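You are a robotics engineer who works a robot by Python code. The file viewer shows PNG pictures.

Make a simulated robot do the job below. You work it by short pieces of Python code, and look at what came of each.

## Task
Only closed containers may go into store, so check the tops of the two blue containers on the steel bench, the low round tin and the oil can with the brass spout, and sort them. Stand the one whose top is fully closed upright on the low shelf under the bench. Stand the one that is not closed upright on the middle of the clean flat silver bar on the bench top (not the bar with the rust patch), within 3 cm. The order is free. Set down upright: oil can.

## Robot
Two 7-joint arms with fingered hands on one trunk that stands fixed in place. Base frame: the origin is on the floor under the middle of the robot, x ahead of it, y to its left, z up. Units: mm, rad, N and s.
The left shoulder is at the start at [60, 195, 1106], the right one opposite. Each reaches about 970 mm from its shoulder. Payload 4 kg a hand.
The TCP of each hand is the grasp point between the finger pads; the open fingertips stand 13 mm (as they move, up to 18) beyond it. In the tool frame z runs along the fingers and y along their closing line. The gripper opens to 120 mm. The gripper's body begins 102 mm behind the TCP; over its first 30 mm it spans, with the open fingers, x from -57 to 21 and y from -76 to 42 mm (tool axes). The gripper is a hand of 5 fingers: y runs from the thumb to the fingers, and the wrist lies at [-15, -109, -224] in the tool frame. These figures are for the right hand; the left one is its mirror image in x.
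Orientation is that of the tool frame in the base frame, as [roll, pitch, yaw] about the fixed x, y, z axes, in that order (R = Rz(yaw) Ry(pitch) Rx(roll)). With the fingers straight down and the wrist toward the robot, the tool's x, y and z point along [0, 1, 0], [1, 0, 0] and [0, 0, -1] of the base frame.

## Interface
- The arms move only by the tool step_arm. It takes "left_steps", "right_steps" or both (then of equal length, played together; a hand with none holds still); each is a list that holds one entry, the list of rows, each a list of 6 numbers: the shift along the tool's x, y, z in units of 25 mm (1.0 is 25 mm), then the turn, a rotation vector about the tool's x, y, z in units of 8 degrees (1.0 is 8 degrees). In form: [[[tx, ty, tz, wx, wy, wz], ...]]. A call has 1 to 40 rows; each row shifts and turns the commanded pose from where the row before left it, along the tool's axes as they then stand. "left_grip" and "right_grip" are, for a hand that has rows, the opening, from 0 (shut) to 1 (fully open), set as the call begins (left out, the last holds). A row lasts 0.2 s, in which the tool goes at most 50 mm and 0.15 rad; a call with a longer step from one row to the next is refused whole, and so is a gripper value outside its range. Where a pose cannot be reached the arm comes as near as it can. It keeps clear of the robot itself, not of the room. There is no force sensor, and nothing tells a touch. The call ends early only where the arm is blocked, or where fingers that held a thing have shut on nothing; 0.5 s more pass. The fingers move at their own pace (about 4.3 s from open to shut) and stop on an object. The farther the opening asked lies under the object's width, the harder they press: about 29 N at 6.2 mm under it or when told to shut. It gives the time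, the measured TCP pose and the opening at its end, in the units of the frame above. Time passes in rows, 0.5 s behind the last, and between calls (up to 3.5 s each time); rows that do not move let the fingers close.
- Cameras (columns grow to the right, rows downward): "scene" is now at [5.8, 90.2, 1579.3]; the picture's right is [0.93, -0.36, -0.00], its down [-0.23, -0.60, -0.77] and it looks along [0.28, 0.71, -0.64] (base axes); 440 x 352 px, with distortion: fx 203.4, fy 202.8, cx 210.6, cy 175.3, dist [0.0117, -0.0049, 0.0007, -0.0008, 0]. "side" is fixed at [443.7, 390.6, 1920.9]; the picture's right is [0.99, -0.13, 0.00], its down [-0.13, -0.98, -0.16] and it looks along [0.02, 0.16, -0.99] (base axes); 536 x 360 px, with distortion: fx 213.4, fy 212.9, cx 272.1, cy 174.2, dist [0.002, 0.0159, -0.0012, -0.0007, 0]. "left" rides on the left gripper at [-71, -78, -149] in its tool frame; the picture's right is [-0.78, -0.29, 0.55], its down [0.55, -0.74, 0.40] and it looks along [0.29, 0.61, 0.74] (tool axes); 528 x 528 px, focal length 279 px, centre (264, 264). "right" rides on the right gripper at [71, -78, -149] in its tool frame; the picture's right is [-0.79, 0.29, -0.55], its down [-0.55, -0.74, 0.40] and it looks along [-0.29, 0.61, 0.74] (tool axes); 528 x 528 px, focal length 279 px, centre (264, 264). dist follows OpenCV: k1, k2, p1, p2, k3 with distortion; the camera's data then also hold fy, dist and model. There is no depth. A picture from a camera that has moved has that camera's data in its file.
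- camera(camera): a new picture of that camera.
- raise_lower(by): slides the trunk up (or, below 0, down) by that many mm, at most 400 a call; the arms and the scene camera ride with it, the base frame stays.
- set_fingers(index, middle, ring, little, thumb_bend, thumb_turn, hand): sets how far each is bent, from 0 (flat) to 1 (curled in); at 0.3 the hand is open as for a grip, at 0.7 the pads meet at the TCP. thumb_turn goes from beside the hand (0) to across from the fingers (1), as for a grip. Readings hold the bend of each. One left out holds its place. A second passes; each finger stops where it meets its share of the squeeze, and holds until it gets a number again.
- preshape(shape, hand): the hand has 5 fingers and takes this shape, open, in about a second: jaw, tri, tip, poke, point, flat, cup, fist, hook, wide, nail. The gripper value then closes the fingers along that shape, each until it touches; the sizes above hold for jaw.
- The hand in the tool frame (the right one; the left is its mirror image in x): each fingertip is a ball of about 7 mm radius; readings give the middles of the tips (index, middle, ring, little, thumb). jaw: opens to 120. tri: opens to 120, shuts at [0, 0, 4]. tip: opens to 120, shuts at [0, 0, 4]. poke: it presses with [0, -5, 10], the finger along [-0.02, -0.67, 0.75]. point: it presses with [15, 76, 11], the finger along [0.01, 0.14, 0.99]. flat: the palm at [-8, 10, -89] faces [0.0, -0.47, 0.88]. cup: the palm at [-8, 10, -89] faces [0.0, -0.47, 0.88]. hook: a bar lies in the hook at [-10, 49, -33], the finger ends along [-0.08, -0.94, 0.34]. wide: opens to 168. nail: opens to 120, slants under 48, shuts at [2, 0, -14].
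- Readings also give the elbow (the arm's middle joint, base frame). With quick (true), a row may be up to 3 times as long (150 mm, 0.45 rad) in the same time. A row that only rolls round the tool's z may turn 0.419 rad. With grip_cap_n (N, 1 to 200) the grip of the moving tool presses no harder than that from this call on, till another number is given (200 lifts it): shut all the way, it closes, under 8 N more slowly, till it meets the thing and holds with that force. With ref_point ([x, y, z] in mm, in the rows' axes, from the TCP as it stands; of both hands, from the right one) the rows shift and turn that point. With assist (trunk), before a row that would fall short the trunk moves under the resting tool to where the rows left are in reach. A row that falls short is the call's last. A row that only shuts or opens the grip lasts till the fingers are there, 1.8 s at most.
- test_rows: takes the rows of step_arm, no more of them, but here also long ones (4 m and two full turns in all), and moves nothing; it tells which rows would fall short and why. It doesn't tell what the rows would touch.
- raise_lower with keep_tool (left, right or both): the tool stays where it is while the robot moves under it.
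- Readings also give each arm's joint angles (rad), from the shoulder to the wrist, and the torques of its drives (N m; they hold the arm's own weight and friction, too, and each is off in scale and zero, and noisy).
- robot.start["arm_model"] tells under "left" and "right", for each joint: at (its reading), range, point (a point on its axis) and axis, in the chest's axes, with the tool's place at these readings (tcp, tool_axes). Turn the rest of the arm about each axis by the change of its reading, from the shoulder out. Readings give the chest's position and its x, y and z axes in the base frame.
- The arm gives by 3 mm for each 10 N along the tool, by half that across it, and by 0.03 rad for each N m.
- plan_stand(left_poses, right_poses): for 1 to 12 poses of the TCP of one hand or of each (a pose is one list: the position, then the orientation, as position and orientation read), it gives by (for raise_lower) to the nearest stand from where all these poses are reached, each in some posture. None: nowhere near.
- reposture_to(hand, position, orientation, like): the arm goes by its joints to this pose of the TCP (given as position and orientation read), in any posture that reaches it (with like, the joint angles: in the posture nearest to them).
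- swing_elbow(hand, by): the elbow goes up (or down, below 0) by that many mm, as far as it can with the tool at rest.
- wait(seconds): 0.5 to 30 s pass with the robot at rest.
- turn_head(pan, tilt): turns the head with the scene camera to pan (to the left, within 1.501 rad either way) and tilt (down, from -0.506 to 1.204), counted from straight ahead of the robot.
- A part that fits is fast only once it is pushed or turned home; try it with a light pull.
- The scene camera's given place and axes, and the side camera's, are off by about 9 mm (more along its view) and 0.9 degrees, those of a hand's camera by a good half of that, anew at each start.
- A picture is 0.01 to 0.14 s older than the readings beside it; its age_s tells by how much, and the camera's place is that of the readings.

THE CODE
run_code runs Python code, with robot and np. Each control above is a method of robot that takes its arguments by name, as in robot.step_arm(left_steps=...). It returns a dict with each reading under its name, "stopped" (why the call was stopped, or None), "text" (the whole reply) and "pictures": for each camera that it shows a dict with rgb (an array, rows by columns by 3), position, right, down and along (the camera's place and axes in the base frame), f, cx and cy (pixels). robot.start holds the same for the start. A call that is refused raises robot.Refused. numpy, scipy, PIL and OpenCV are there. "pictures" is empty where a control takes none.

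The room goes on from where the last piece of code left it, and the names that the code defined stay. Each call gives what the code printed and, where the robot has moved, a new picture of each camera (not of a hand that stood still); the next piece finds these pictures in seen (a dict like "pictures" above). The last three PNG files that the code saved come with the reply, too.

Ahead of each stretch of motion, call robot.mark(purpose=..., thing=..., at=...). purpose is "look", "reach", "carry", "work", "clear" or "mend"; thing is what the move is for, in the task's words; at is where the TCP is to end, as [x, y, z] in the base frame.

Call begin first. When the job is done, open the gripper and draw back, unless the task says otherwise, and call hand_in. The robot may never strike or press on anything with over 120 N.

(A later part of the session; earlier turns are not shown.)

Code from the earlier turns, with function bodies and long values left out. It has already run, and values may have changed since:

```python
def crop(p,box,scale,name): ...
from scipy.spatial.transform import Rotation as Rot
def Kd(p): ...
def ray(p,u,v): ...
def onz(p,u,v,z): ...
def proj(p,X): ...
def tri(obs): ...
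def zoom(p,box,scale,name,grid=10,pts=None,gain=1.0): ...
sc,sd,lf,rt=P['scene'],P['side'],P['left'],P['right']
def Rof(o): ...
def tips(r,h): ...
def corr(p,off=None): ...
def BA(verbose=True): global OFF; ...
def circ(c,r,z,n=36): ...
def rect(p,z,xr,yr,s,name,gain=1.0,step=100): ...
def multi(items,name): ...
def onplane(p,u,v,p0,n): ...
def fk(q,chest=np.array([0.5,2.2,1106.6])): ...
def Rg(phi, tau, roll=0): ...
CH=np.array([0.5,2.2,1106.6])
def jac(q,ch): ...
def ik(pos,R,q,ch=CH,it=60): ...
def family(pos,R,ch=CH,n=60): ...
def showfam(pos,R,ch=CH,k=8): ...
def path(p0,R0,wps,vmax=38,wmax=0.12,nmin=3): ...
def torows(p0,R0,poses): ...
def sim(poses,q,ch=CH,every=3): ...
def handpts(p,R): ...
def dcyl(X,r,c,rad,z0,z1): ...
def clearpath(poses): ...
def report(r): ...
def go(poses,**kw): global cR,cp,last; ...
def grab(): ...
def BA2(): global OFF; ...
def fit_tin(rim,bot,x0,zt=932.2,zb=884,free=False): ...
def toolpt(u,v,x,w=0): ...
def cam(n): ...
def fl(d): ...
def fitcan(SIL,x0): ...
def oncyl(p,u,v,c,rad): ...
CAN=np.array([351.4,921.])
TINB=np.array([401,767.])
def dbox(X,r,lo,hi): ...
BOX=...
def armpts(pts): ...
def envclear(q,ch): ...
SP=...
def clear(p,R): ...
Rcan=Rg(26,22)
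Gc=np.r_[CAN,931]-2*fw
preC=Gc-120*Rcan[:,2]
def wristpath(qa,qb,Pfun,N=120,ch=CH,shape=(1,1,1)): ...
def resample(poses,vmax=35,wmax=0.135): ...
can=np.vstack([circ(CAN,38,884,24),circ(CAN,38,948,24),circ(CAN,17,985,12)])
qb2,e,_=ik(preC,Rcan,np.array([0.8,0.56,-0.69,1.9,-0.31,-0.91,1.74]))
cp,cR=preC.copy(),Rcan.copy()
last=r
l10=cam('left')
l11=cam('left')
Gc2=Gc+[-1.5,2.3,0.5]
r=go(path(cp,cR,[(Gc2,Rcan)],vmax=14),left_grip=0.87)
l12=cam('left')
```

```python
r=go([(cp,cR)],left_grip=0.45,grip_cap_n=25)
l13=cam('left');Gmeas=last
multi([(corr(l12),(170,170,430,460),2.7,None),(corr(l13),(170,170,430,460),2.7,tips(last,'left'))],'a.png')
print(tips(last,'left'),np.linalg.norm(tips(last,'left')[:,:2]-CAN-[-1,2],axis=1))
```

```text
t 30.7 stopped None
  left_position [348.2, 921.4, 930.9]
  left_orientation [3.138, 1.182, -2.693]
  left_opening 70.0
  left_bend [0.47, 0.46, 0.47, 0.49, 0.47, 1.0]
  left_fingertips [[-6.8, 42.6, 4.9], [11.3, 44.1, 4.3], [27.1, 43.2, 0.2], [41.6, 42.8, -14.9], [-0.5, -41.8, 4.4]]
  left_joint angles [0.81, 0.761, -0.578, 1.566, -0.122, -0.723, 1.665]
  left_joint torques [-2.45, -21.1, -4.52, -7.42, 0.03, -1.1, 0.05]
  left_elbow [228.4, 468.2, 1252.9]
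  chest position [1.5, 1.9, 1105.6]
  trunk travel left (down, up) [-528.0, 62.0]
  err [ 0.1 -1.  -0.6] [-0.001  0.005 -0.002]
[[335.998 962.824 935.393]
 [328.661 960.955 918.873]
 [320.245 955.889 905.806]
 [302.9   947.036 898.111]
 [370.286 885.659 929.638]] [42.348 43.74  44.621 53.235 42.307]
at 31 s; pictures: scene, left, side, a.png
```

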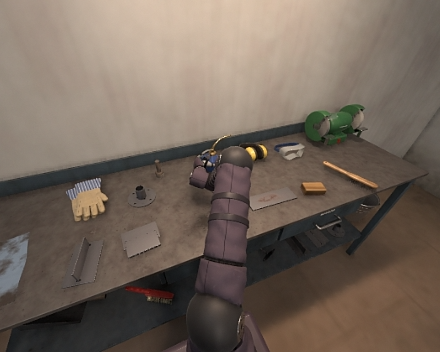

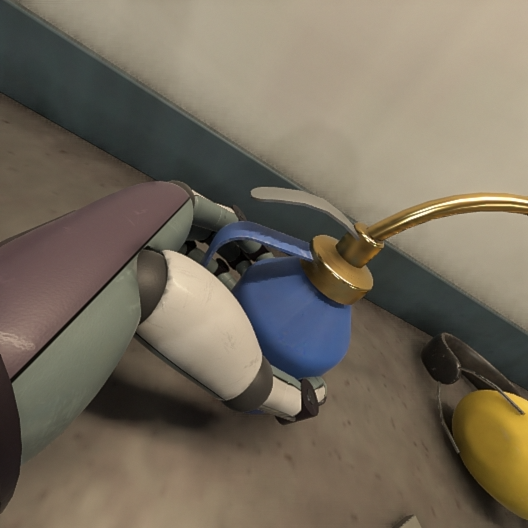

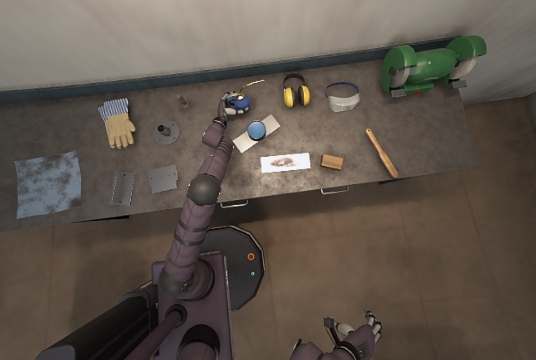

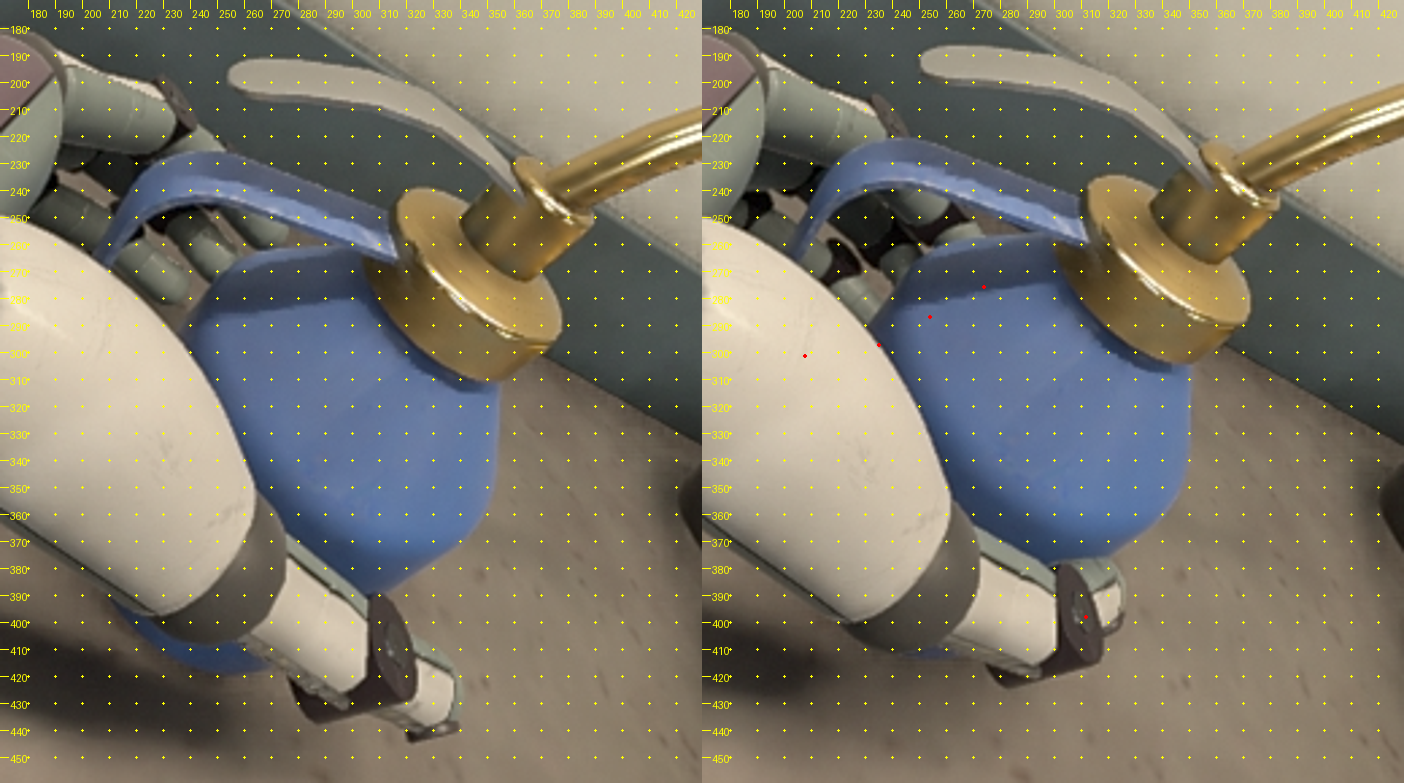

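```python
qn=np.array(last['left_joint angles']);Gcan=cp.copy()
CANM=np.vstack([np.c_[circ(CAN,33,889,12),np.full(12,5)],np.c_[circ(CAN,33,946,12),np.full(12,5)],np.c_[SP,np.full(len(SP),8)]])
CANM[:,:3]=(CANM[:,:3]-cp)@cR
def allclear(q,ch):
    p,R,pts,_=fk(q,ch);X=p+CANM[:,:3]@R.T;c={k:dbox(X,CANM[:,3],*b) for k,b in BOX.items()};k=min(c,key=c.get)
    return envclear(q,ch)+((k,round(c[k])),'tin',round(dcyl(X,CANM[:,3],TINB,45,884,939)),round(dcyl(*handpts(p,R),TINB,45,884,939)))
def sim2(poses,q,ch=CH,every=3):
    for i,(p,R) in enumerate(poses):
        q,e,pts=ik(p,R,q,ch)
        if i%every==0 or i==len(poses)-1: print(i,p.round(),q.round(2),round(e,3),'elb',pts[3].round(),allclear(q,ch))
    return q
lift=cp+[-4,-8,45]
q,_,_=ik(lift,cR,qn)
poA=path(lift,cR,[(np.array([365,830,1030]),Rg(24,22)),(np.array([500,560,1030]),Rg(12,22)),(np.array([620,320,985]),Rg(5,22)),(np.array([620,280,820]),Rg(12,22))],vmax=36)
q=sim2(poA,q)
for d in range(0,401,100):print(d,allclear(q,CH-[0,0,d]))
ch=CH-[0,0,400]
poB=path(poA[-1][0]-[0,0,400],poA[-1][1],[(np.array([550,440,370]),Rg(38,22)),(np.array([480,565,335]),Rg(58,22))],vmax=28)
q=sim2(poB,q,ch,2)
print(robot.test_rows(left_steps=[torows(cp,cR,[(lift,cR)]+poA)])['text'])
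```

```text
0 [345. 909. 981.] [ 0.75  0.64 -0.61  1.65 -0.15 -0.68  1.65] 0.0 elb [ 217.  451. 1296.] (('top', 110), ('top', 55), ('top', 48), 'tin', 68, 50)
3 [ 363.  835. 1030.] [ 0.53  0.42 -0.68  1.9  -0.05 -0.68  1.48] 0.0 elb [ 193.  401. 1363.] (('top', 159), ('top', 103), ('top', 96), 'tin', 43, 82)
6 [ 400.  745. 1030.] [ 0.32  0.3  -0.69  2.11  0.09 -0.76  1.28] 0.0 elb [ 176.  369. 1394.] (('top', 159), ('top', 104), ('top', 96), 'tin', 43, 53)
9 [ 451.  651. 1030.] [ 0.12  0.23 -0.66  2.24  0.3  -0.83  1.08] 0.0 elb [ 166.  344. 1411.] (('top', 159), ('top', 104), ('top', 96), 'tin', 65, 53)
12 [ 501.  558. 1030.] [-0.05  0.23 -0.59  2.3   0.51 -0.91  0.93] 0.0 elb [ 172.  324. 1418.] (('top', 163), ('top', 104), ('top', 96), 'tin', 159, 112)
15 [ 557.  454. 1023.] [-0.21  0.35 -0.47  2.28  0.78 -1.01  0.84] 0.0 elb [ 210.  290. 1413.] (('top', 193), ('top', 96), ('top', 89), 'tin', 274, 213)
18 [ 608.  357. 1002.] [-0.32  0.53 -0.36  2.17  0.97 -1.09  0.82] 0.0 elb [ 260.  244. 1395.] (('top', 238), ('top', 82), ('top', 92), 'tin', 382, 314)
21 [620. 306. 965.] [-0.35  0.69 -0.29  2.1   1.04 -1.17  0.87] 0.0 elb [ 300.  210. 1367.] (('top', 258), ('top', 80), ('top', 114), 'tin', 432, 362)
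24 [620. 281. 855.] [-0.29  1.04 -0.23  1.93  1.11 -1.28  1.04] 0.0 elb [ 371.  167. 1274.] (('top', 263), ('top', 87), ('h2', 128), 'tin', 452, 393)
26 [620. 280. 820.] [-0.26  1.14 -0.22  1.86  1.12 -1.3   1.07] 0.0 elb [ 386.  160. 1241.] (('top', 266), ('top', 91), ('h2', 127), 'tin', 455, 398)
0 (('top', 266), ('top', 91), ('h2', 127), 'tin', 455, 398)
100 (('top', 220), ('drawers', 99), ('h2', 131), 'tin', 465, 419)
200 (('top', 193), ('drawers', 124), ('h2', 148), 'tin', 495, 461)
300 (('h1', 180), ('drawers', 197), ('h2', 187), 'tin', 542, 519)
400 (('h1', 179), ('tool', 240), ('shelf', 209), 'tin', 601, 587)
0 [618. 286. 418.] [-0.26  1.15 -0.22  1.86  1.13 -1.3   1.07] 0.0 elb [387. 162. 839.] (('h1', 178), ('tool', 235), ('shelf', 203), 'tin', 599, 585)
2 [600. 330. 404.] [-0.19  1.17 -0.24  1.83  1.18 -1.3   1.1 ] 0.0 elb [393. 179. 825.] (('h1', 173), ('tool', 196), ('shelf', 158), 'tin', 572, 567)
4 [576. 385. 387.] [-0.11  1.19 -0.26  1.78  1.25 -1.3   1.11] 0.0 elb [399. 204. 809.] (('h1', 161), ('tool', 149), ('shelf', 105), 'tin', 535, 550)
6 [551. 439. 370.] [-0.02  1.21 -0.28  1.72  1.32 -1.29  1.11] 0.0 elb [402. 231. 792.] (('h1', 141), ('tool', 119), ('shelf', 64), 'tin', 500, 539)
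8 [523. 492. 355.] [ 0.08  1.22 -0.3   1.65  1.38 -1.27  1.09] 0.0 elb [401. 261. 776.] (('h1', 116), ('red', 84), ('shelf', 46), 'tin', 471, 527)
10 [493. 544. 341.] [ 0.18  1.24 -0.32  1.57  1.44 -1.25  1.06] 0.0 elb [396. 292. 760.] (('h1', 91), ('red', 32), ('shelf', 31), 'tin', 448, 505)
12 [480. 565. 335.] [ 0.22  1.24 -0.33  1.53  1.47 -1.25  1.05] 0.0 elb [393. 305. 753.] (('drawers', 78), ('red', 11), ('shelf', 25), 'tin', 442, 496)
every row is in reach
left fingertips at the last pose, as now bent (base frame): [[618.0, 322.0, 823.0], [611.0, 323.0, 808.0], [601.0, 320.0, 794.0], [582.0, 315.0, 786.0], [632.0, 239.0, 818.0]]
at 31 s; pictures: scene, side
```

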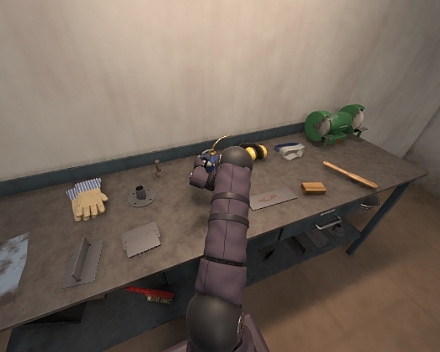

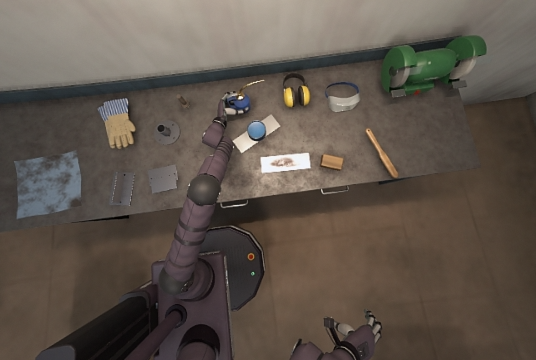

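```python
robot.mark(purpose='carry',thing='oil can',at=[495.,570.,307.])
r=go(path(cp,cR,[(lift,cR)],vmax=16))
l14=cam('left')
multi([(corr(l13),(170,170,430,460),2.7,None),(corr(l14),(170,170,430,460),2.7,None)],'a.png')
```

```text
t 31.9 stopped None
  left_position [343.7, 913.8, 976.5]
  left_orientation [-3.141, 1.18, -2.687]
  left_opening 67.7
  left_bend [0.47, 0.46, 0.47, 0.5, 0.48, 1.0]
  left_fingertips [[-6.8, 42.6, 4.9], [10.6, 42.9, 4.6], [27.9, 41.9, 0.4], [42.3, 39.9, -14.8], [-0.5, -41.8, 4.4]]
  left_joint angles [0.754, 0.648, -0.618, 1.641, -0.159, -0.681, 1.67]
  left_joint torques [-3.39, -23.4, -4.03, -9.32, -0.11, -1.91, 0.13]
  left_elbow [217.8, 453.2, 1290.7]
  chest position [2.1, 2.4, 1105.6]
  trunk travel left (down, up) [-528.0, 62.0]
  err [-0.4 -0.6  0. ] [-0.003  0.006  0.   ]
at 32 s; pictures: scene, left, side, a.png
```

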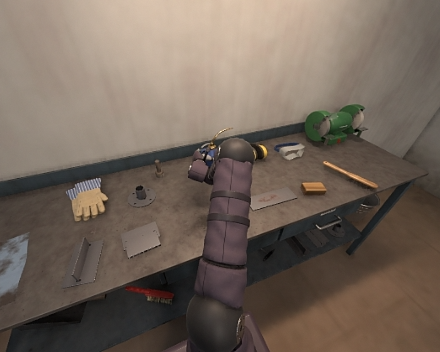

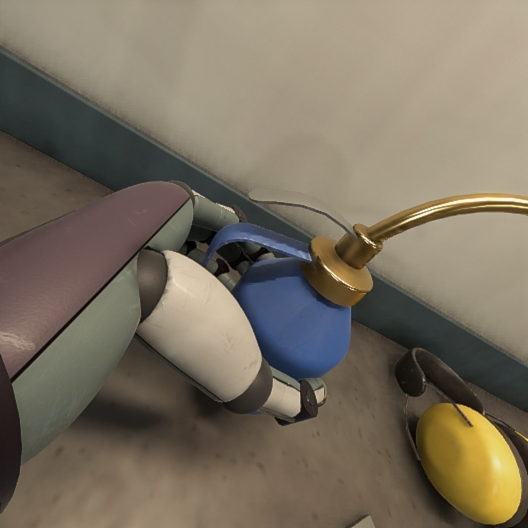

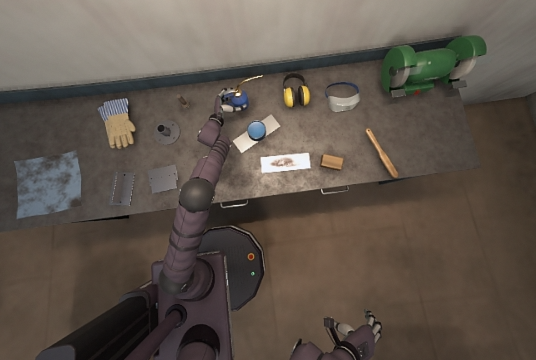

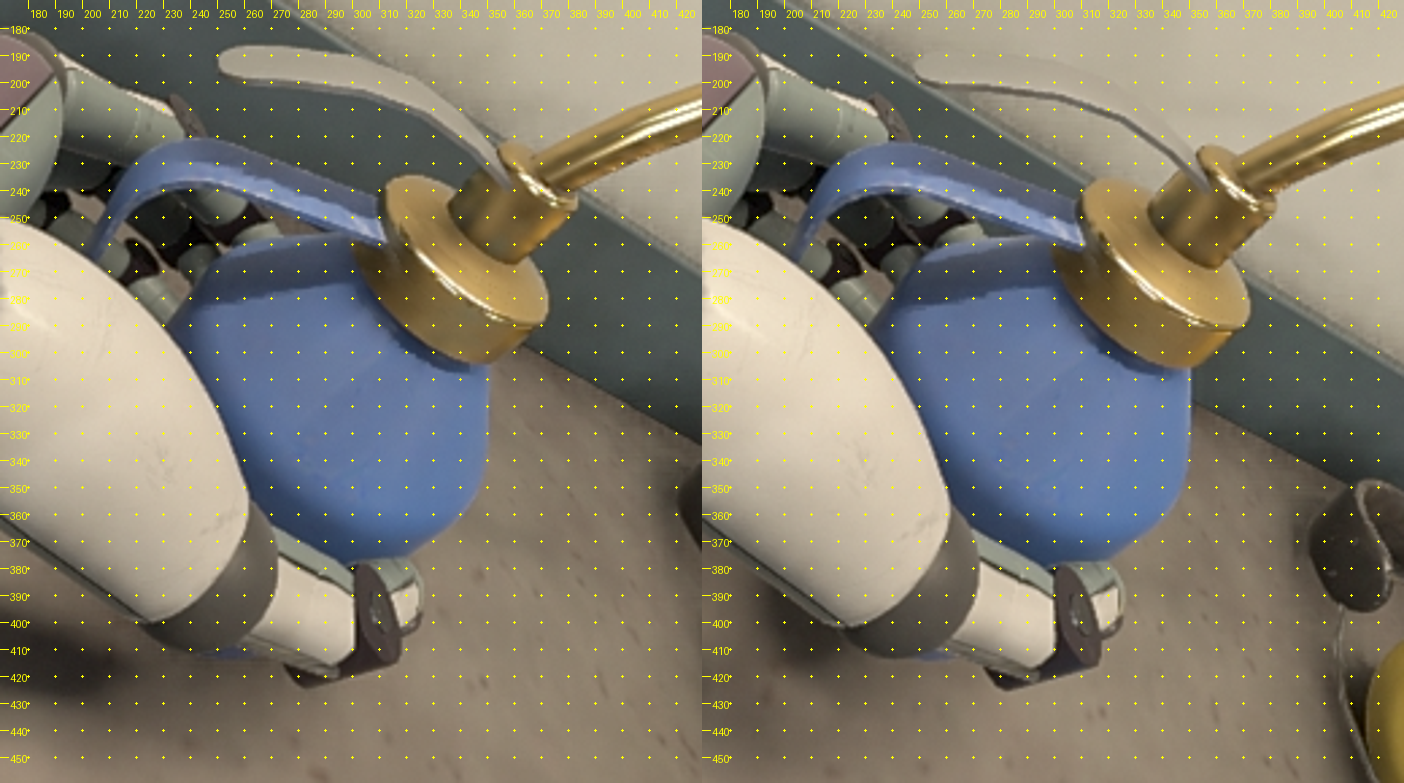

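```python
poA=path(cp,cR,[(np.array([365,830,1030]),Rg(25,22)),(np.array([500,560,1030]),Rg(20,22)),(np.array([615,325,985]),Rg(18,22)),(np.array([615,290,830]),Rg(20,22))],vmax=36)
q=sim2(poA,np.array(last['left_joint angles']),every=4)
t=robot.test_rows(left_steps=[torows(cp,cR,poA)])['text'];print(t)
if t.startswith('every row is in reach'): r=go(poA)
```

```text
0 [345. 909. 981.] [ 0.74  0.64 -0.62  1.65 -0.14 -0.69  1.66] 0.0 elb [ 219.  450. 1295.] (('top', 110), ('top', 55), ('top', 48), 'tin', 67, 50)
4 [ 374.  803. 1030.] [ 0.41  0.38 -0.73  1.98  0.05 -0.7   1.39] 0.0 elb [ 193.  384. 1375.] (('top', 159), ('top', 104), ('top', 97), 'tin', 44, 83)
8 [ 436.  678. 1030.] [ 0.07  0.28 -0.74  2.19  0.41 -0.81  1.07] 0.0 elb [ 180.  341. 1407.] (('top', 159), ('top', 104), ('top', 96), 'tin', 48, 51)
12 [ 505.  551. 1030.] [-0.19  0.3  -0.65  2.25  0.78 -0.96  0.86] 0.0 elb [ 193.  305. 1417.] (('top', 171), ('top', 104), ('top', 96), 'tin', 167, 126)
16 [ 581.  406. 1014.] [-0.38  0.51 -0.48  2.13  1.15 -1.11  0.77] 0.0 elb [ 253.  240. 1401.] (('top', 238), ('top', 88), ('top', 82), 'tin', 325, 273)
20 [615. 317. 973.] [-0.44  0.73 -0.37  1.99  1.31 -1.19  0.79] 0.0 elb [ 302.  184. 1365.] (('top', 275), ('top', 87), ('top', 107), 'tin', 419, 363)
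24 [615. 290. 839.] [-0.36  1.13 -0.31  1.81  1.33 -1.24  1.02] 0.0 elb [ 376.  137. 1255.] (('top', 275), ('top', 83), ('h2', 120), 'tin', 444, 390)
25 [615. 290. 830.] [-0.35  1.15 -0.31  1.8   1.33 -1.24  1.03] 0.0 elb [ 380.  135. 1247.] (('top', 275), ('top', 84), ('h2', 120), 'tin', 444, 390)
every row is in reach
left fingertips at the last pose, as now bent (base frame): [[607.0, 332.0, 833.0], [600.0, 330.0, 818.0], [590.0, 326.0, 804.0], [573.0, 317.0, 796.0], [632.0, 252.0, 828.0]]
t 38.3 stopped None
  left_position [614.1, 290.3, 831.2]
  left_orientation [-3.131, 1.185, -2.788]
  left_opening 67.6
  left_bend [0.47, 0.46, 0.47, 0.5, 0.48, 0.99]
  left_fingertips [[-6.8, 42.6, 4.9], [12.6, 43.3, 5.3], [27.2, 41.2, 0.3], [42.3, 39.9, -14.8], [-0.9, -42.0, 3.8]]
  left_joint angles [-0.337, 1.133, -0.295, 1.822, 1.309, -1.255, 1.038]
  left_joint torques [-7.17, -20.07, -1.34, -3.88, -0.64, -1.91, 0.12]
  left_elbow [379.2, 138.8, 1252.5]
  chest position [2.0, 0.6, 1105.5]
  trunk travel left (down, up) [-528.0, 62.0]
  err [-0.9  0.3  1.2] [-0.004  0.    -0.005]
at 38 s; pictures: scene, left, side
```

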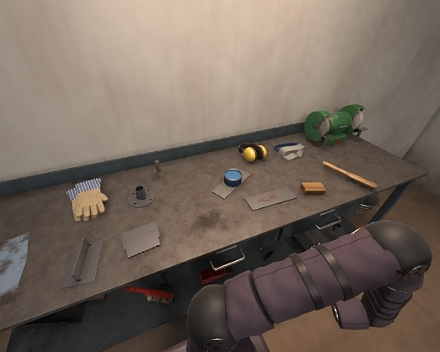

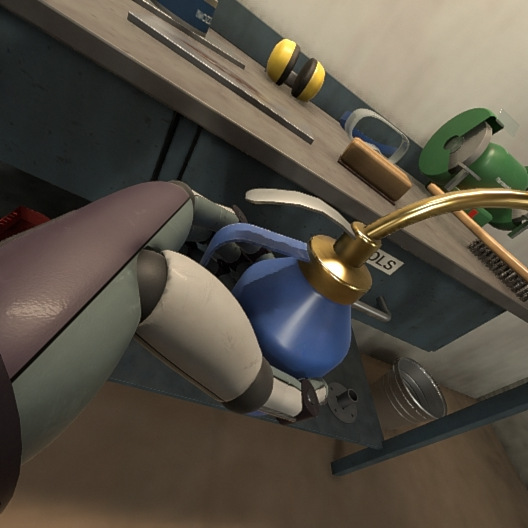

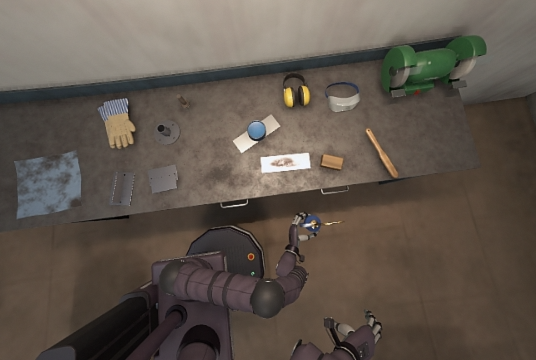

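```python
V15=grab()
z0=last['chest position'][2]
r=robot.raise_lower(by=-400)
cp=cp+[0,0,-400];last=r;report(r)
```

```text
t 43.7 stopped None
  left_position [613.9, 290.4, 431.5]
  left_orientation [-3.131, 1.185, -2.788]
  left_opening 67.6
  left_bend [0.47, 0.46, 0.47, 0.5, 0.48, 1.0]
  left_fingertips [[-6.8, 42.6, 4.9], [12.6, 43.3, 5.3], [27.2, 41.2, 0.3], [42.3, 39.9, -14.8], [0.4, -41.5, 4.0]]
  left_joint angles [-0.351, 1.138, -0.311, 1.82, 1.316, -1.244, 1.042]
  left_joint torques [-7.41, -19.35, -1.67, -3.82, -0.65, -1.94, 0.23]
  left_elbow [379.4, 137.6, 852.2]
  chest position [2.5, 1.0, 706.2]
  trunk travel left (down, up) [-128.0, 462.0]
  err [-1.1  0.4  1.5] [-0.004  0.    -0.005]
at 44 s; pictures: scene, right, left, side
```

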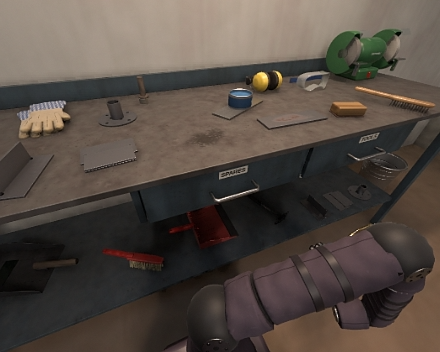

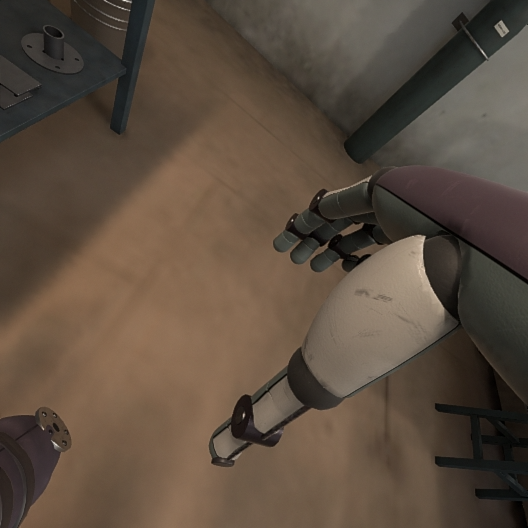

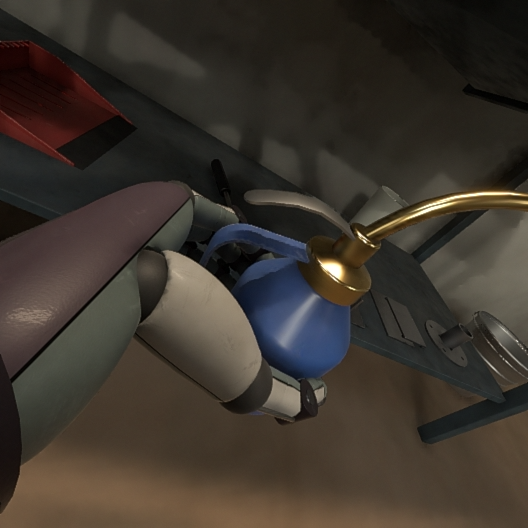

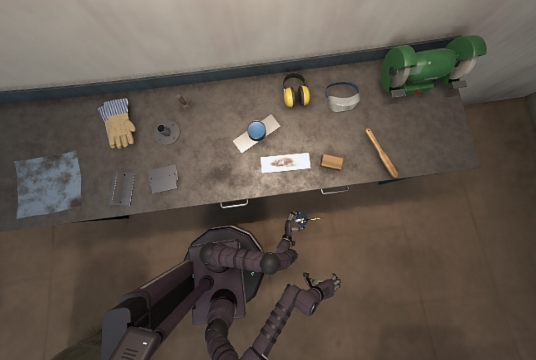

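```python
V16=grab();l16,s16,r16=V16['left'],V16['scene'],V16['right']
zoom(l16,(0,20,280,260),4,'a.png',gain=2,grid=20)
zoom(s16,(160,170,400,280),6,'b.png',gain=2)
rect(corr(s16),260,(0,1000),(400,1000),1,'c.png',gain=2.2)
```

```text
at 44 s; pictures: a.png, b.png, c.png
```

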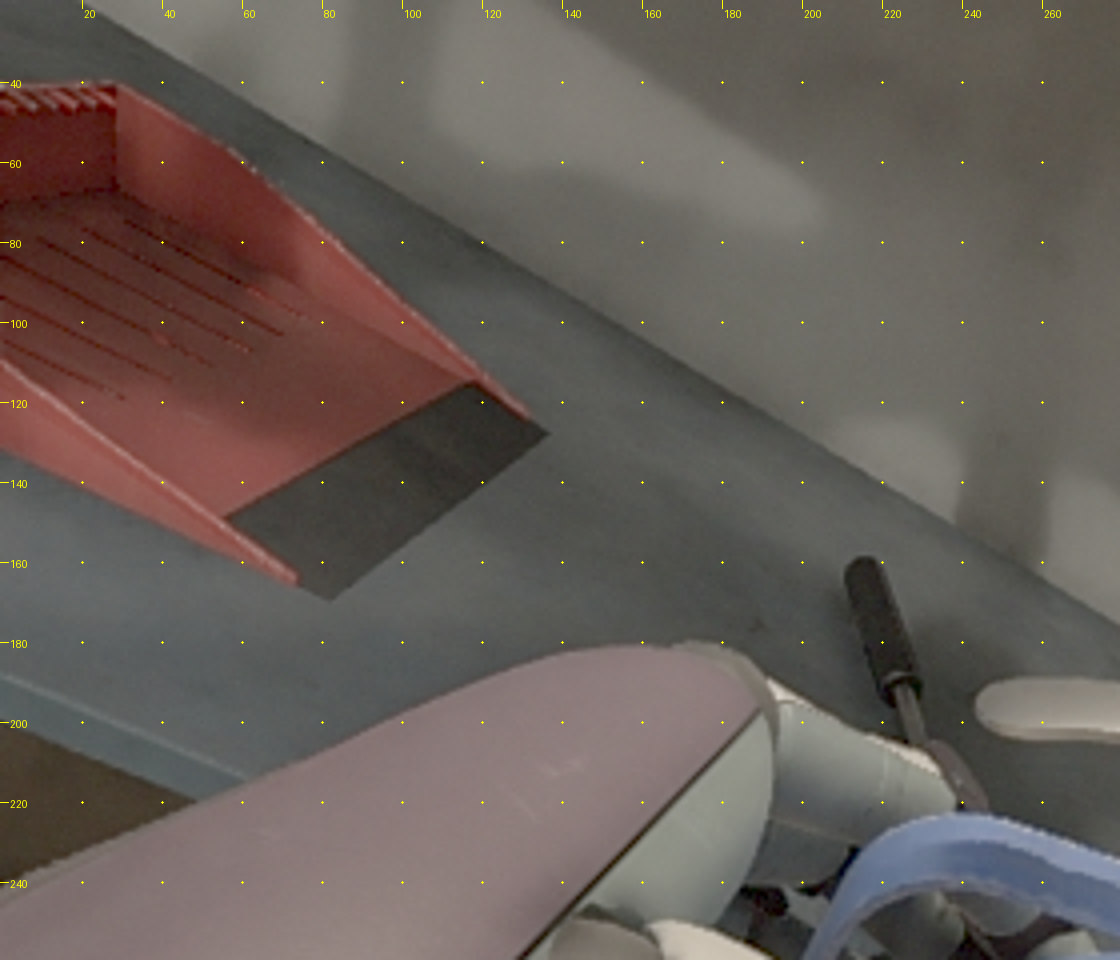

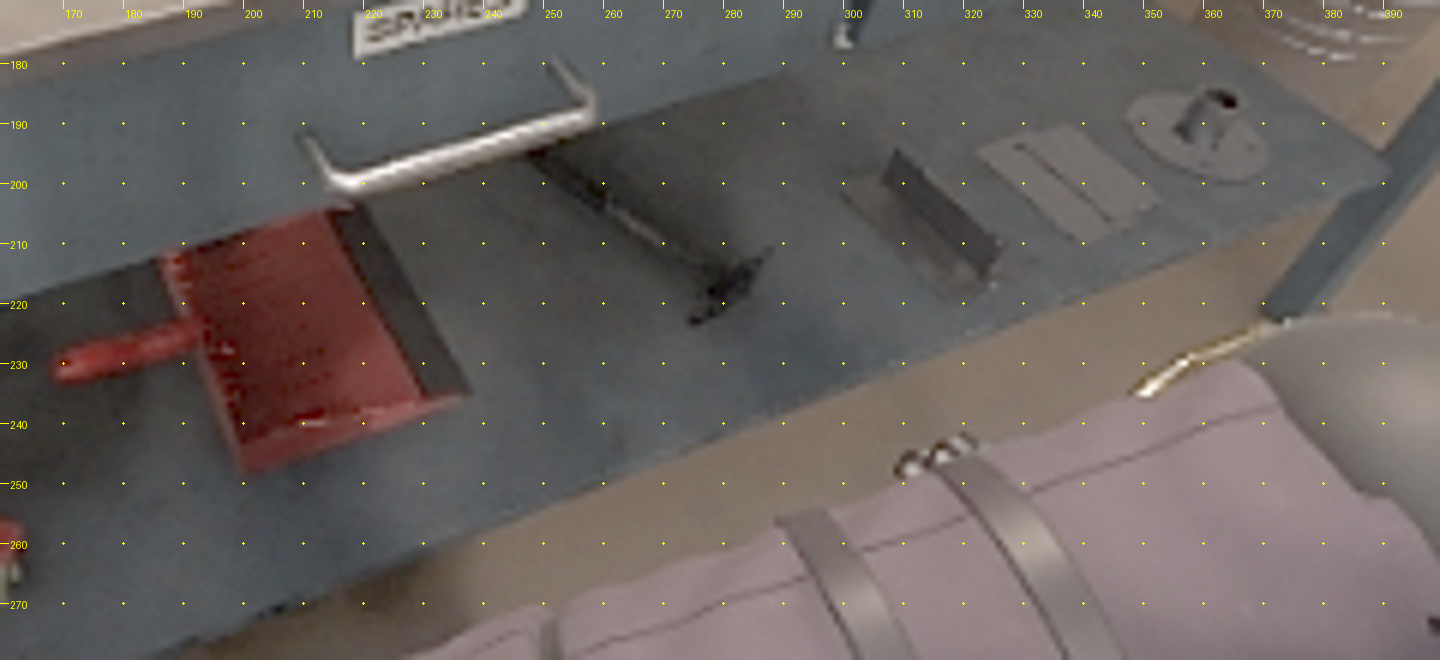

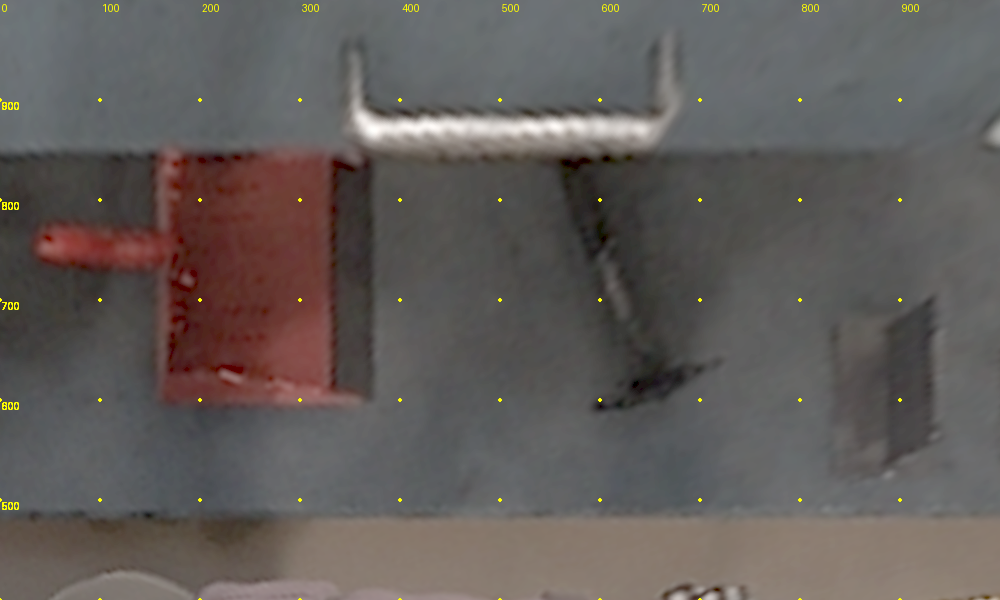

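```python
zoom(l16,(340,270,528,460),5,'a.png',gain=2)
zoom(r16,(0,0,170,150),6,'b.png',gain=2)
zoom(V15['left'],(290,360,450,490),6,'c.png',gain=2)
```

```text
at 44 s; pictures: a.png, b.png, c.png
```

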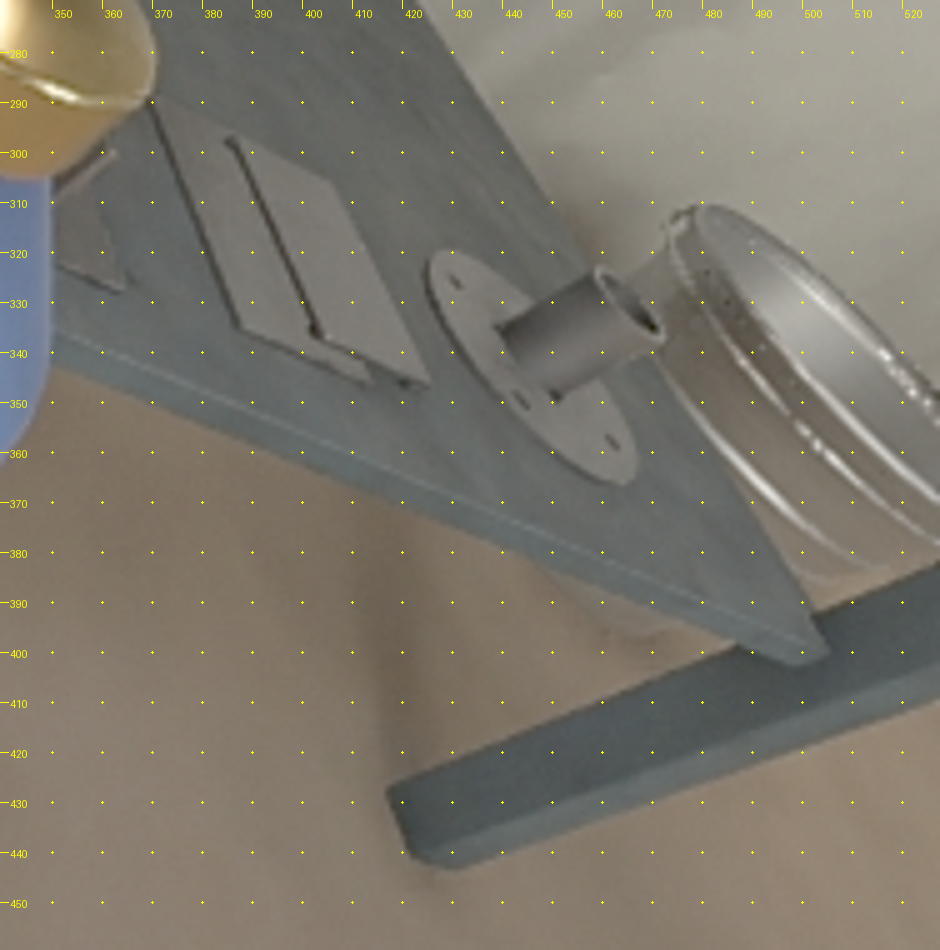

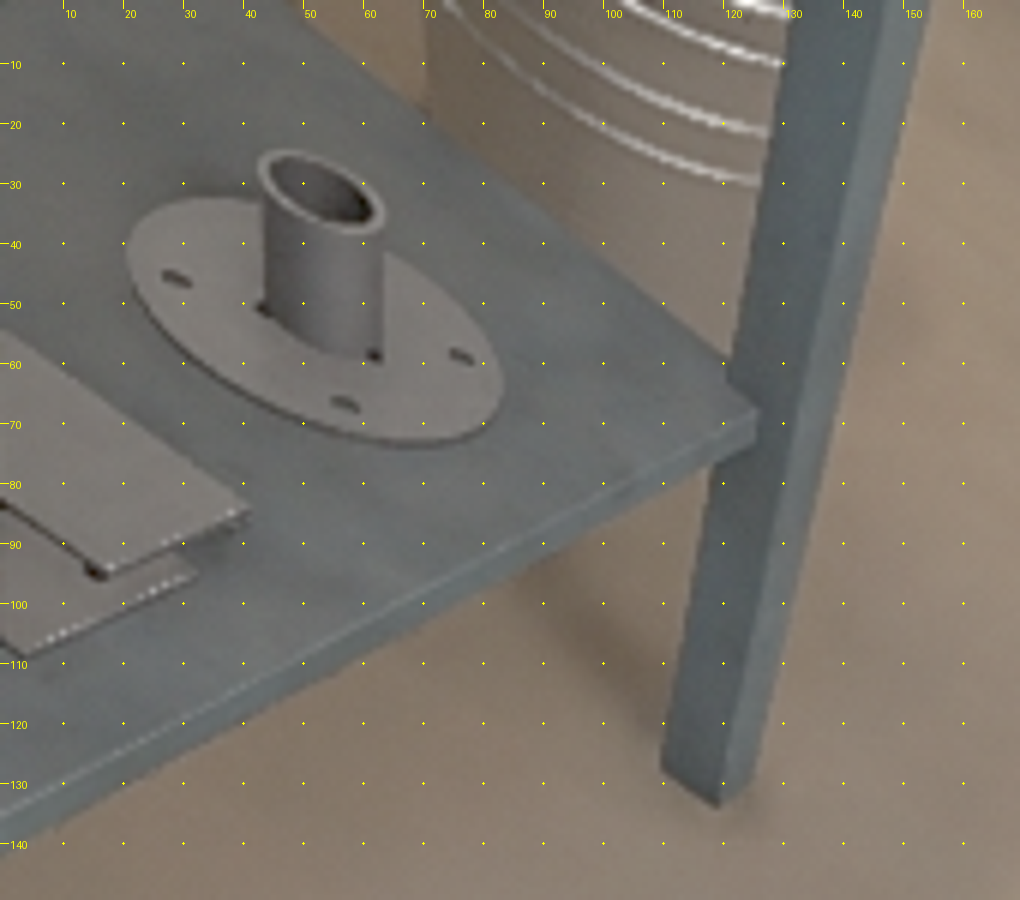

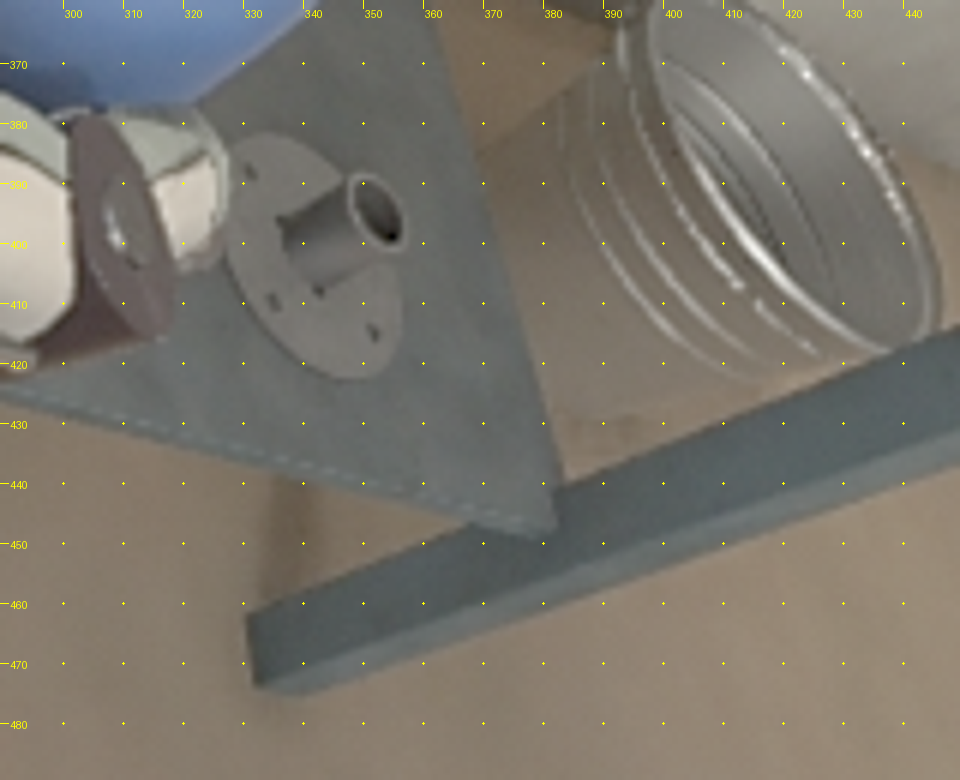

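```python
l15=V15['left']
def T(o):
    X,e=tri([(corr(p),u,v) for p,u,v in o]);return X.round(1),[a.tolist() for a in e]
print('corner',T([(l16,505,400),(l15,382.5,447),(r16,126,68),(rt,108.5,155.5),(s16,391,197.7)]))
print('corner L',T([(l16,505,400),(l15,382.5,447)]))
print('hole',T([(l16,444,349.5),(l15,335,409.8),(r16,57,66.8),(rt,57.7,168.3)]))
print('foot',T([(l16,422,441),(l15,332,473.5),(r16,119.3,134),(rt,106,195.5)]))
print('pan',T([(l16,82,169.5),(s16,238.3,235)]))
for z in (245,250,255,260):print(z,[onz(corr(p),u,v,z)[:2].round() for p,u,v in [(l16,0,188),(l16,60,214),(l16,400,357),(l15,310,429.5),(l15,115,379),(r16,20,124.5),(s16,260,248.5),(l16,82,169.5),(l16,136.5,127.5),(s16,274.5,223.3)]])
```

```text
corner (array([1394.9,  495.9,  256.9]), [[-0.7, 0.6], [0.4, 1.1], [0.2, -1.8], [-0.6, 0.3], [-0.3, -0.0]])
corner L (array([1390.3,  496.2,  260.4]), [[-0.4, -0.5], [0.2, 0.5]])
hole (array([1201.4,  564.8,  267.9]), [[-0.2, 0.8], [-0.0, 1.3], [-0.0, -1.7], [-1.4, -0.3]])
foot (array([1393.7,  474.5,    1. ]), [[-0.4, 0.9], [0.5, 1.5], [-0.2, -0.9], [-1.1, -0.3]])
pan (array([371.6, 598.9, 264.2]), [[-0.8, 0.3], [0.1, -0.2]])
245 [array([320., 511.]), array([390., 510.]), array([1047.,  509.]), array([1110.,  501.]), array([552., 502.]), array([999., 497.]), array([444., 499.]), array([361., 629.]), array([359., 885.]), array([603., 602.])]
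250 [array([323., 506.]), array([392., 505.]), array([1038.,  503.]), array([1106.,  499.]), array([552., 499.]), array([996., 494.]), array([441., 496.]), array([364., 622.]), array([362., 873.]), array([600., 600.])]
255 [array([327., 501.]), array([395., 499.]), array([1030.,  498.]), array([1102.,  496.]), array([551., 497.]), array([992., 491.]), array([439., 494.]), array([367., 614.]), array([365., 862.]), array([597., 597.])]
260 [array([330., 495.]), array([397., 494.]), array([1021.,  492.]), array([1098.,  494.]), array([551., 495.]), array([989., 487.]), array([437., 492.]), array([370., 607.]), array([368., 850.]), array([594., 594.])]
at 44 s; pictures: none, as the robot has not moved
```

```python
ch=np.array(last['chest position']);BOX['red']=([160,595,260],[373,860,300])
Rsh=Rg(62,22);Gs=np.array([495,580,260+(Gcan[2]-883.6)])
poB=path(cp,cR,[(np.array([555,440,372]),Rg(42,22)),(Gs+[0,0,22],Rsh)],vmax=28)
q=sim2(poB,np.array(last['left_joint angles']),ch,2)
t=robot.test_rows(left_steps=[torows(cp,cR,poB+[(Gs,Rsh)])])['text'];print(t)
robot.mark(purpose='carry',thing='oil can',at=[float(v) for v in Gs.round()])
if t.startswith('every row is in reach'): r=go(poB)
```

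```text
0 [613. 295. 428.] [-0.34  1.15 -0.31  1.8   1.33 -1.25  1.04] 0.0 elb [383. 137. 845.] (('h1', 184), ('tool', 237), ('shelf', 200), 'tin', 587, 573)
2 [596. 339. 410.] [-0.27  1.18 -0.33  1.77  1.37 -1.24  1.06] 0.0 elb [392. 155. 829.] (('h1', 181), ('tool', 196), ('shelf', 154), 'tin', 558, 560)
4 [574. 393. 389.] [-0.18  1.21 -0.36  1.72  1.42 -1.24  1.07] 0.0 elb [401. 181. 808.] (('h1', 174), ('tool', 149), ('shelf', 101), 'tin', 524, 547)
6 [552. 448. 369.] [-0.08  1.24 -0.38  1.65  1.48 -1.22  1.06] 0.0 elb [406. 210. 788.] (('h1', 157), ('tool', 118), ('shelf', 61), 'tin', 494, 539)
8 [529. 503. 352.] [ 0.03  1.26 -0.4   1.56  1.53 -1.2   1.03] 0.0 elb [407. 243. 768.] (('h1', 133), ('red', 99), ('shelf', 42), 'tin', 468, 526)
10 [505. 558. 336.] [ 0.14  1.28 -0.42  1.46  1.59 -1.19  0.98] 0.0 elb [404. 278. 748.] (('drawers', 102), ('red', 48), ('shelf', 26), 'tin', 450, 504)
12 [495. 580. 330.] [ 0.19  1.29 -0.42  1.41  1.62 -1.19  0.95] 0.0 elb [401. 292. 739.] (('drawers', 87), ('red', 30), ('shelf', 20), 'tin', 445, 496)
every row is in reach
left fingertips at the last pose, as now bent (base frame): [[460.0, 607.0, 312.0], [456.0, 601.0, 295.0], [452.0, 593.0, 283.0], [444.0, 574.0, 275.0], [532.0, 564.0, 307.0]]
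t 46.8 stopped None
  left_position [491.7, 579.8, 330.0]
  left_orientation [-3.138, 1.184, -2.059]
  left_opening 67.6
  left_bend [0.47, 0.46, 0.47, 0.5, 0.48, 1.0]
  left_fingertips [[-6.8, 42.6, 4.9], [10.7, 42.7, 4.7], [27.6, 42.7, 0.6], [42.3, 39.9, -14.8], [1.3, -42.2, 3.6]]
  left_joint angles [0.192, 1.278, -0.415, 1.426, 1.607, -1.19, 0.958]
  left_joint torques [-7.26, -21.27, -2.97, -4.64, -0.71, -1.89, 0.09]
  left_elbow [397.3, 295.1, 744.4]
  chest position [2.5, 1.5, 706.1]
  trunk travel left (down, up) [-128.0, 462.0]
  err [-3.3 -0.2  0.1] [-0.003  0.    -0.003]
at 47 s; pictures: scene, left, side
```

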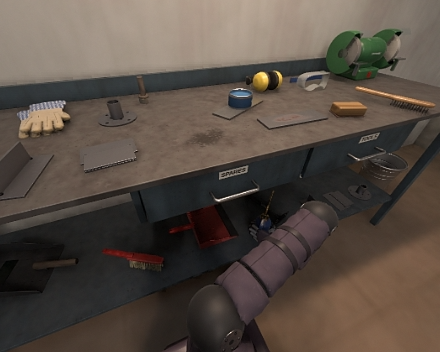

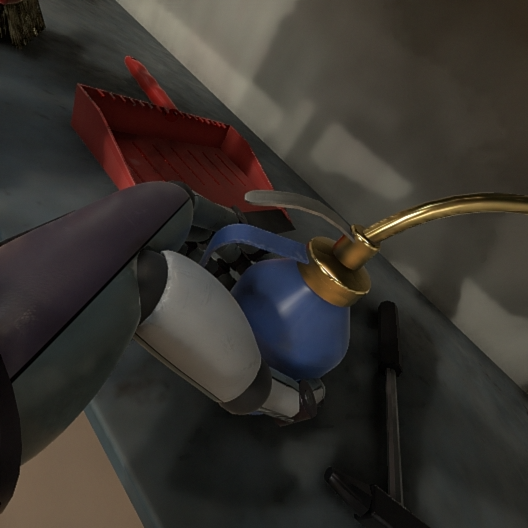

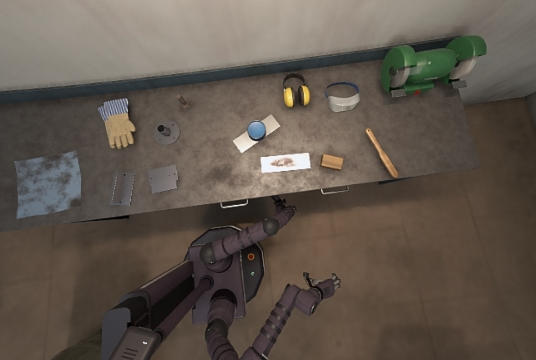

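```python
V17=grab();l17=V17['left']
zoom(l17,(60,180,420,528),3,'a.png',gain=2,grid=20)
for z in (252,256,260,264,268):print(z,[onz(corr(p),u,v,z)[:2].round(1) for p,u,v in [(l16,60,214),(l15,115,379),(l17,95,405),(l17,160,518),(l16,136.5,127.5),(l17,295,232.5)]])
```

```text
252 [array([393.2, 502.4]), array([551.5, 498.5]), array([455.3, 497.4]), array([525.7, 498.9]), array([363.4, 868.6]), array([368.3, 855.9])]
256 [array([395.1, 498.1]), array([551.4, 496.6]), array([456.3, 496.3]), array([525.2, 497.8]), array([365.6, 859.3]), array([371. , 847.5])]
260 [array([396.9, 493.8]), array([551.3, 494.8]), array([457.3, 495.2]), array([524.8, 496.6]), array([367.8, 850.1]), array([373.8, 839.2])]
264 [array([398.7, 489.5]), array([551.2, 493. ]), array([458.3, 494. ]), array([524.3, 495.5]), array([370.1, 840.9]), array([376.5, 830.8])]
268 [array([400.5, 485.1]), array([551.1, 491.2]), array([459.2, 492.9]), array([523.9, 494.3]), array([372.3, 831.6]), array([379.3, 822.5])]
at 47 s; pictures: a.png
```

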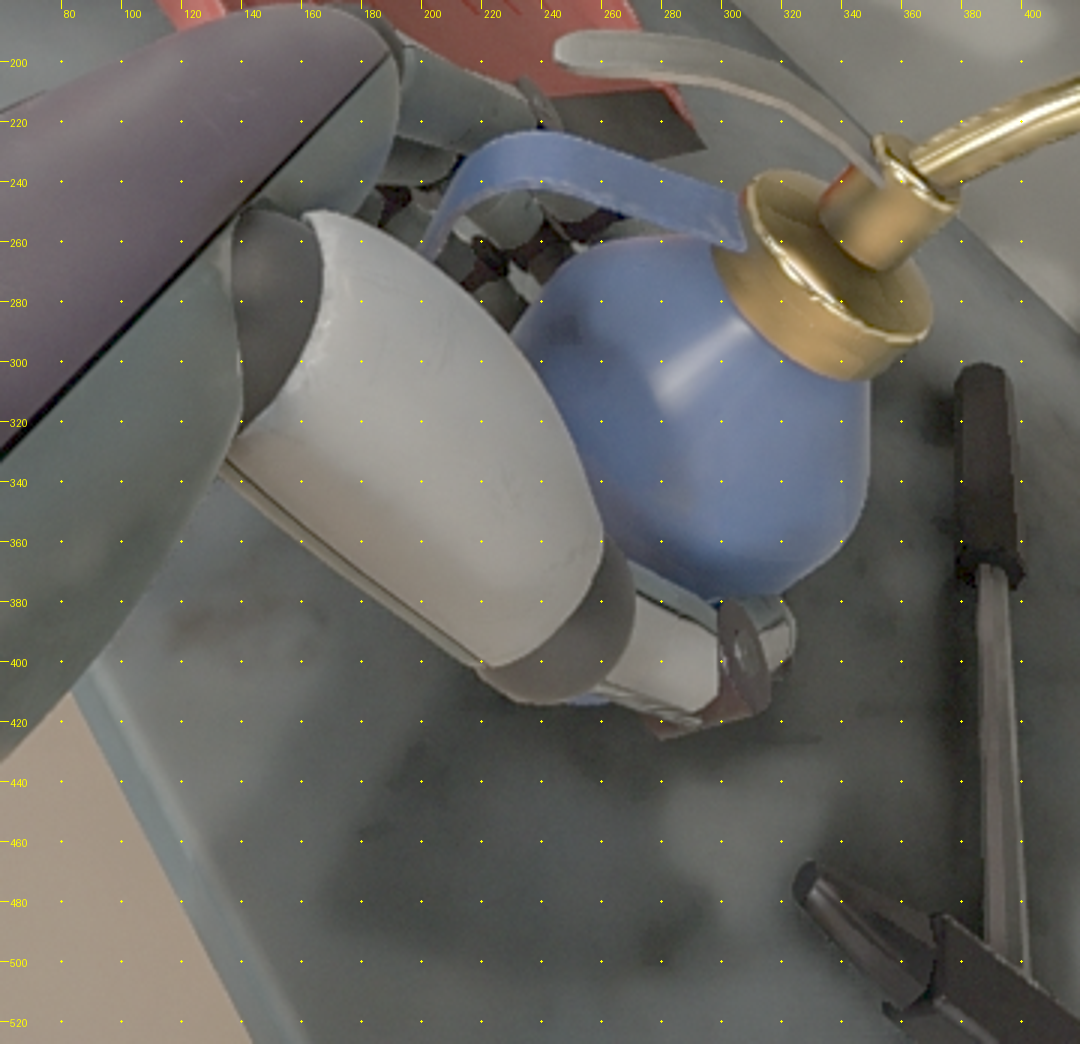

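```python
r=go(path(cp,cR,[(cp+[0,0,-24],cR)],vmax=7))
```

```text
t 48.4 stopped None
  left_position [492.1, 582.0, 309.7]
  left_orientation [3.129, 1.185, -2.074]
  left_opening 67.1
  left_bend [0.47, 0.46, 0.47, 0.5, 0.48, 0.99]
  left_fingertips [[-6.8, 42.6, 4.9], [10.7, 42.7, 4.7], [26.8, 42.1, -0.4], [42.3, 39.9, -14.8], [-1.2, -41.6, 4.3]]
  left_joint angles [0.215, 1.335, -0.41, 1.363, 1.611, -1.196, 0.955]
  left_joint torques [-6.62, -18.3, -1.0, -3.73, -0.15, -0.09, -0.06]
  left_elbow [400.0, 293.6, 721.6]
  chest position [2.3, 1.2, 706.3]
  trunk travel left (down, up) [-128.0, 462.0]
  err [-2.9  2.   3.8] [ 0.001  0.005 -0.003]
at 48 s; pictures: scene, left, side
```

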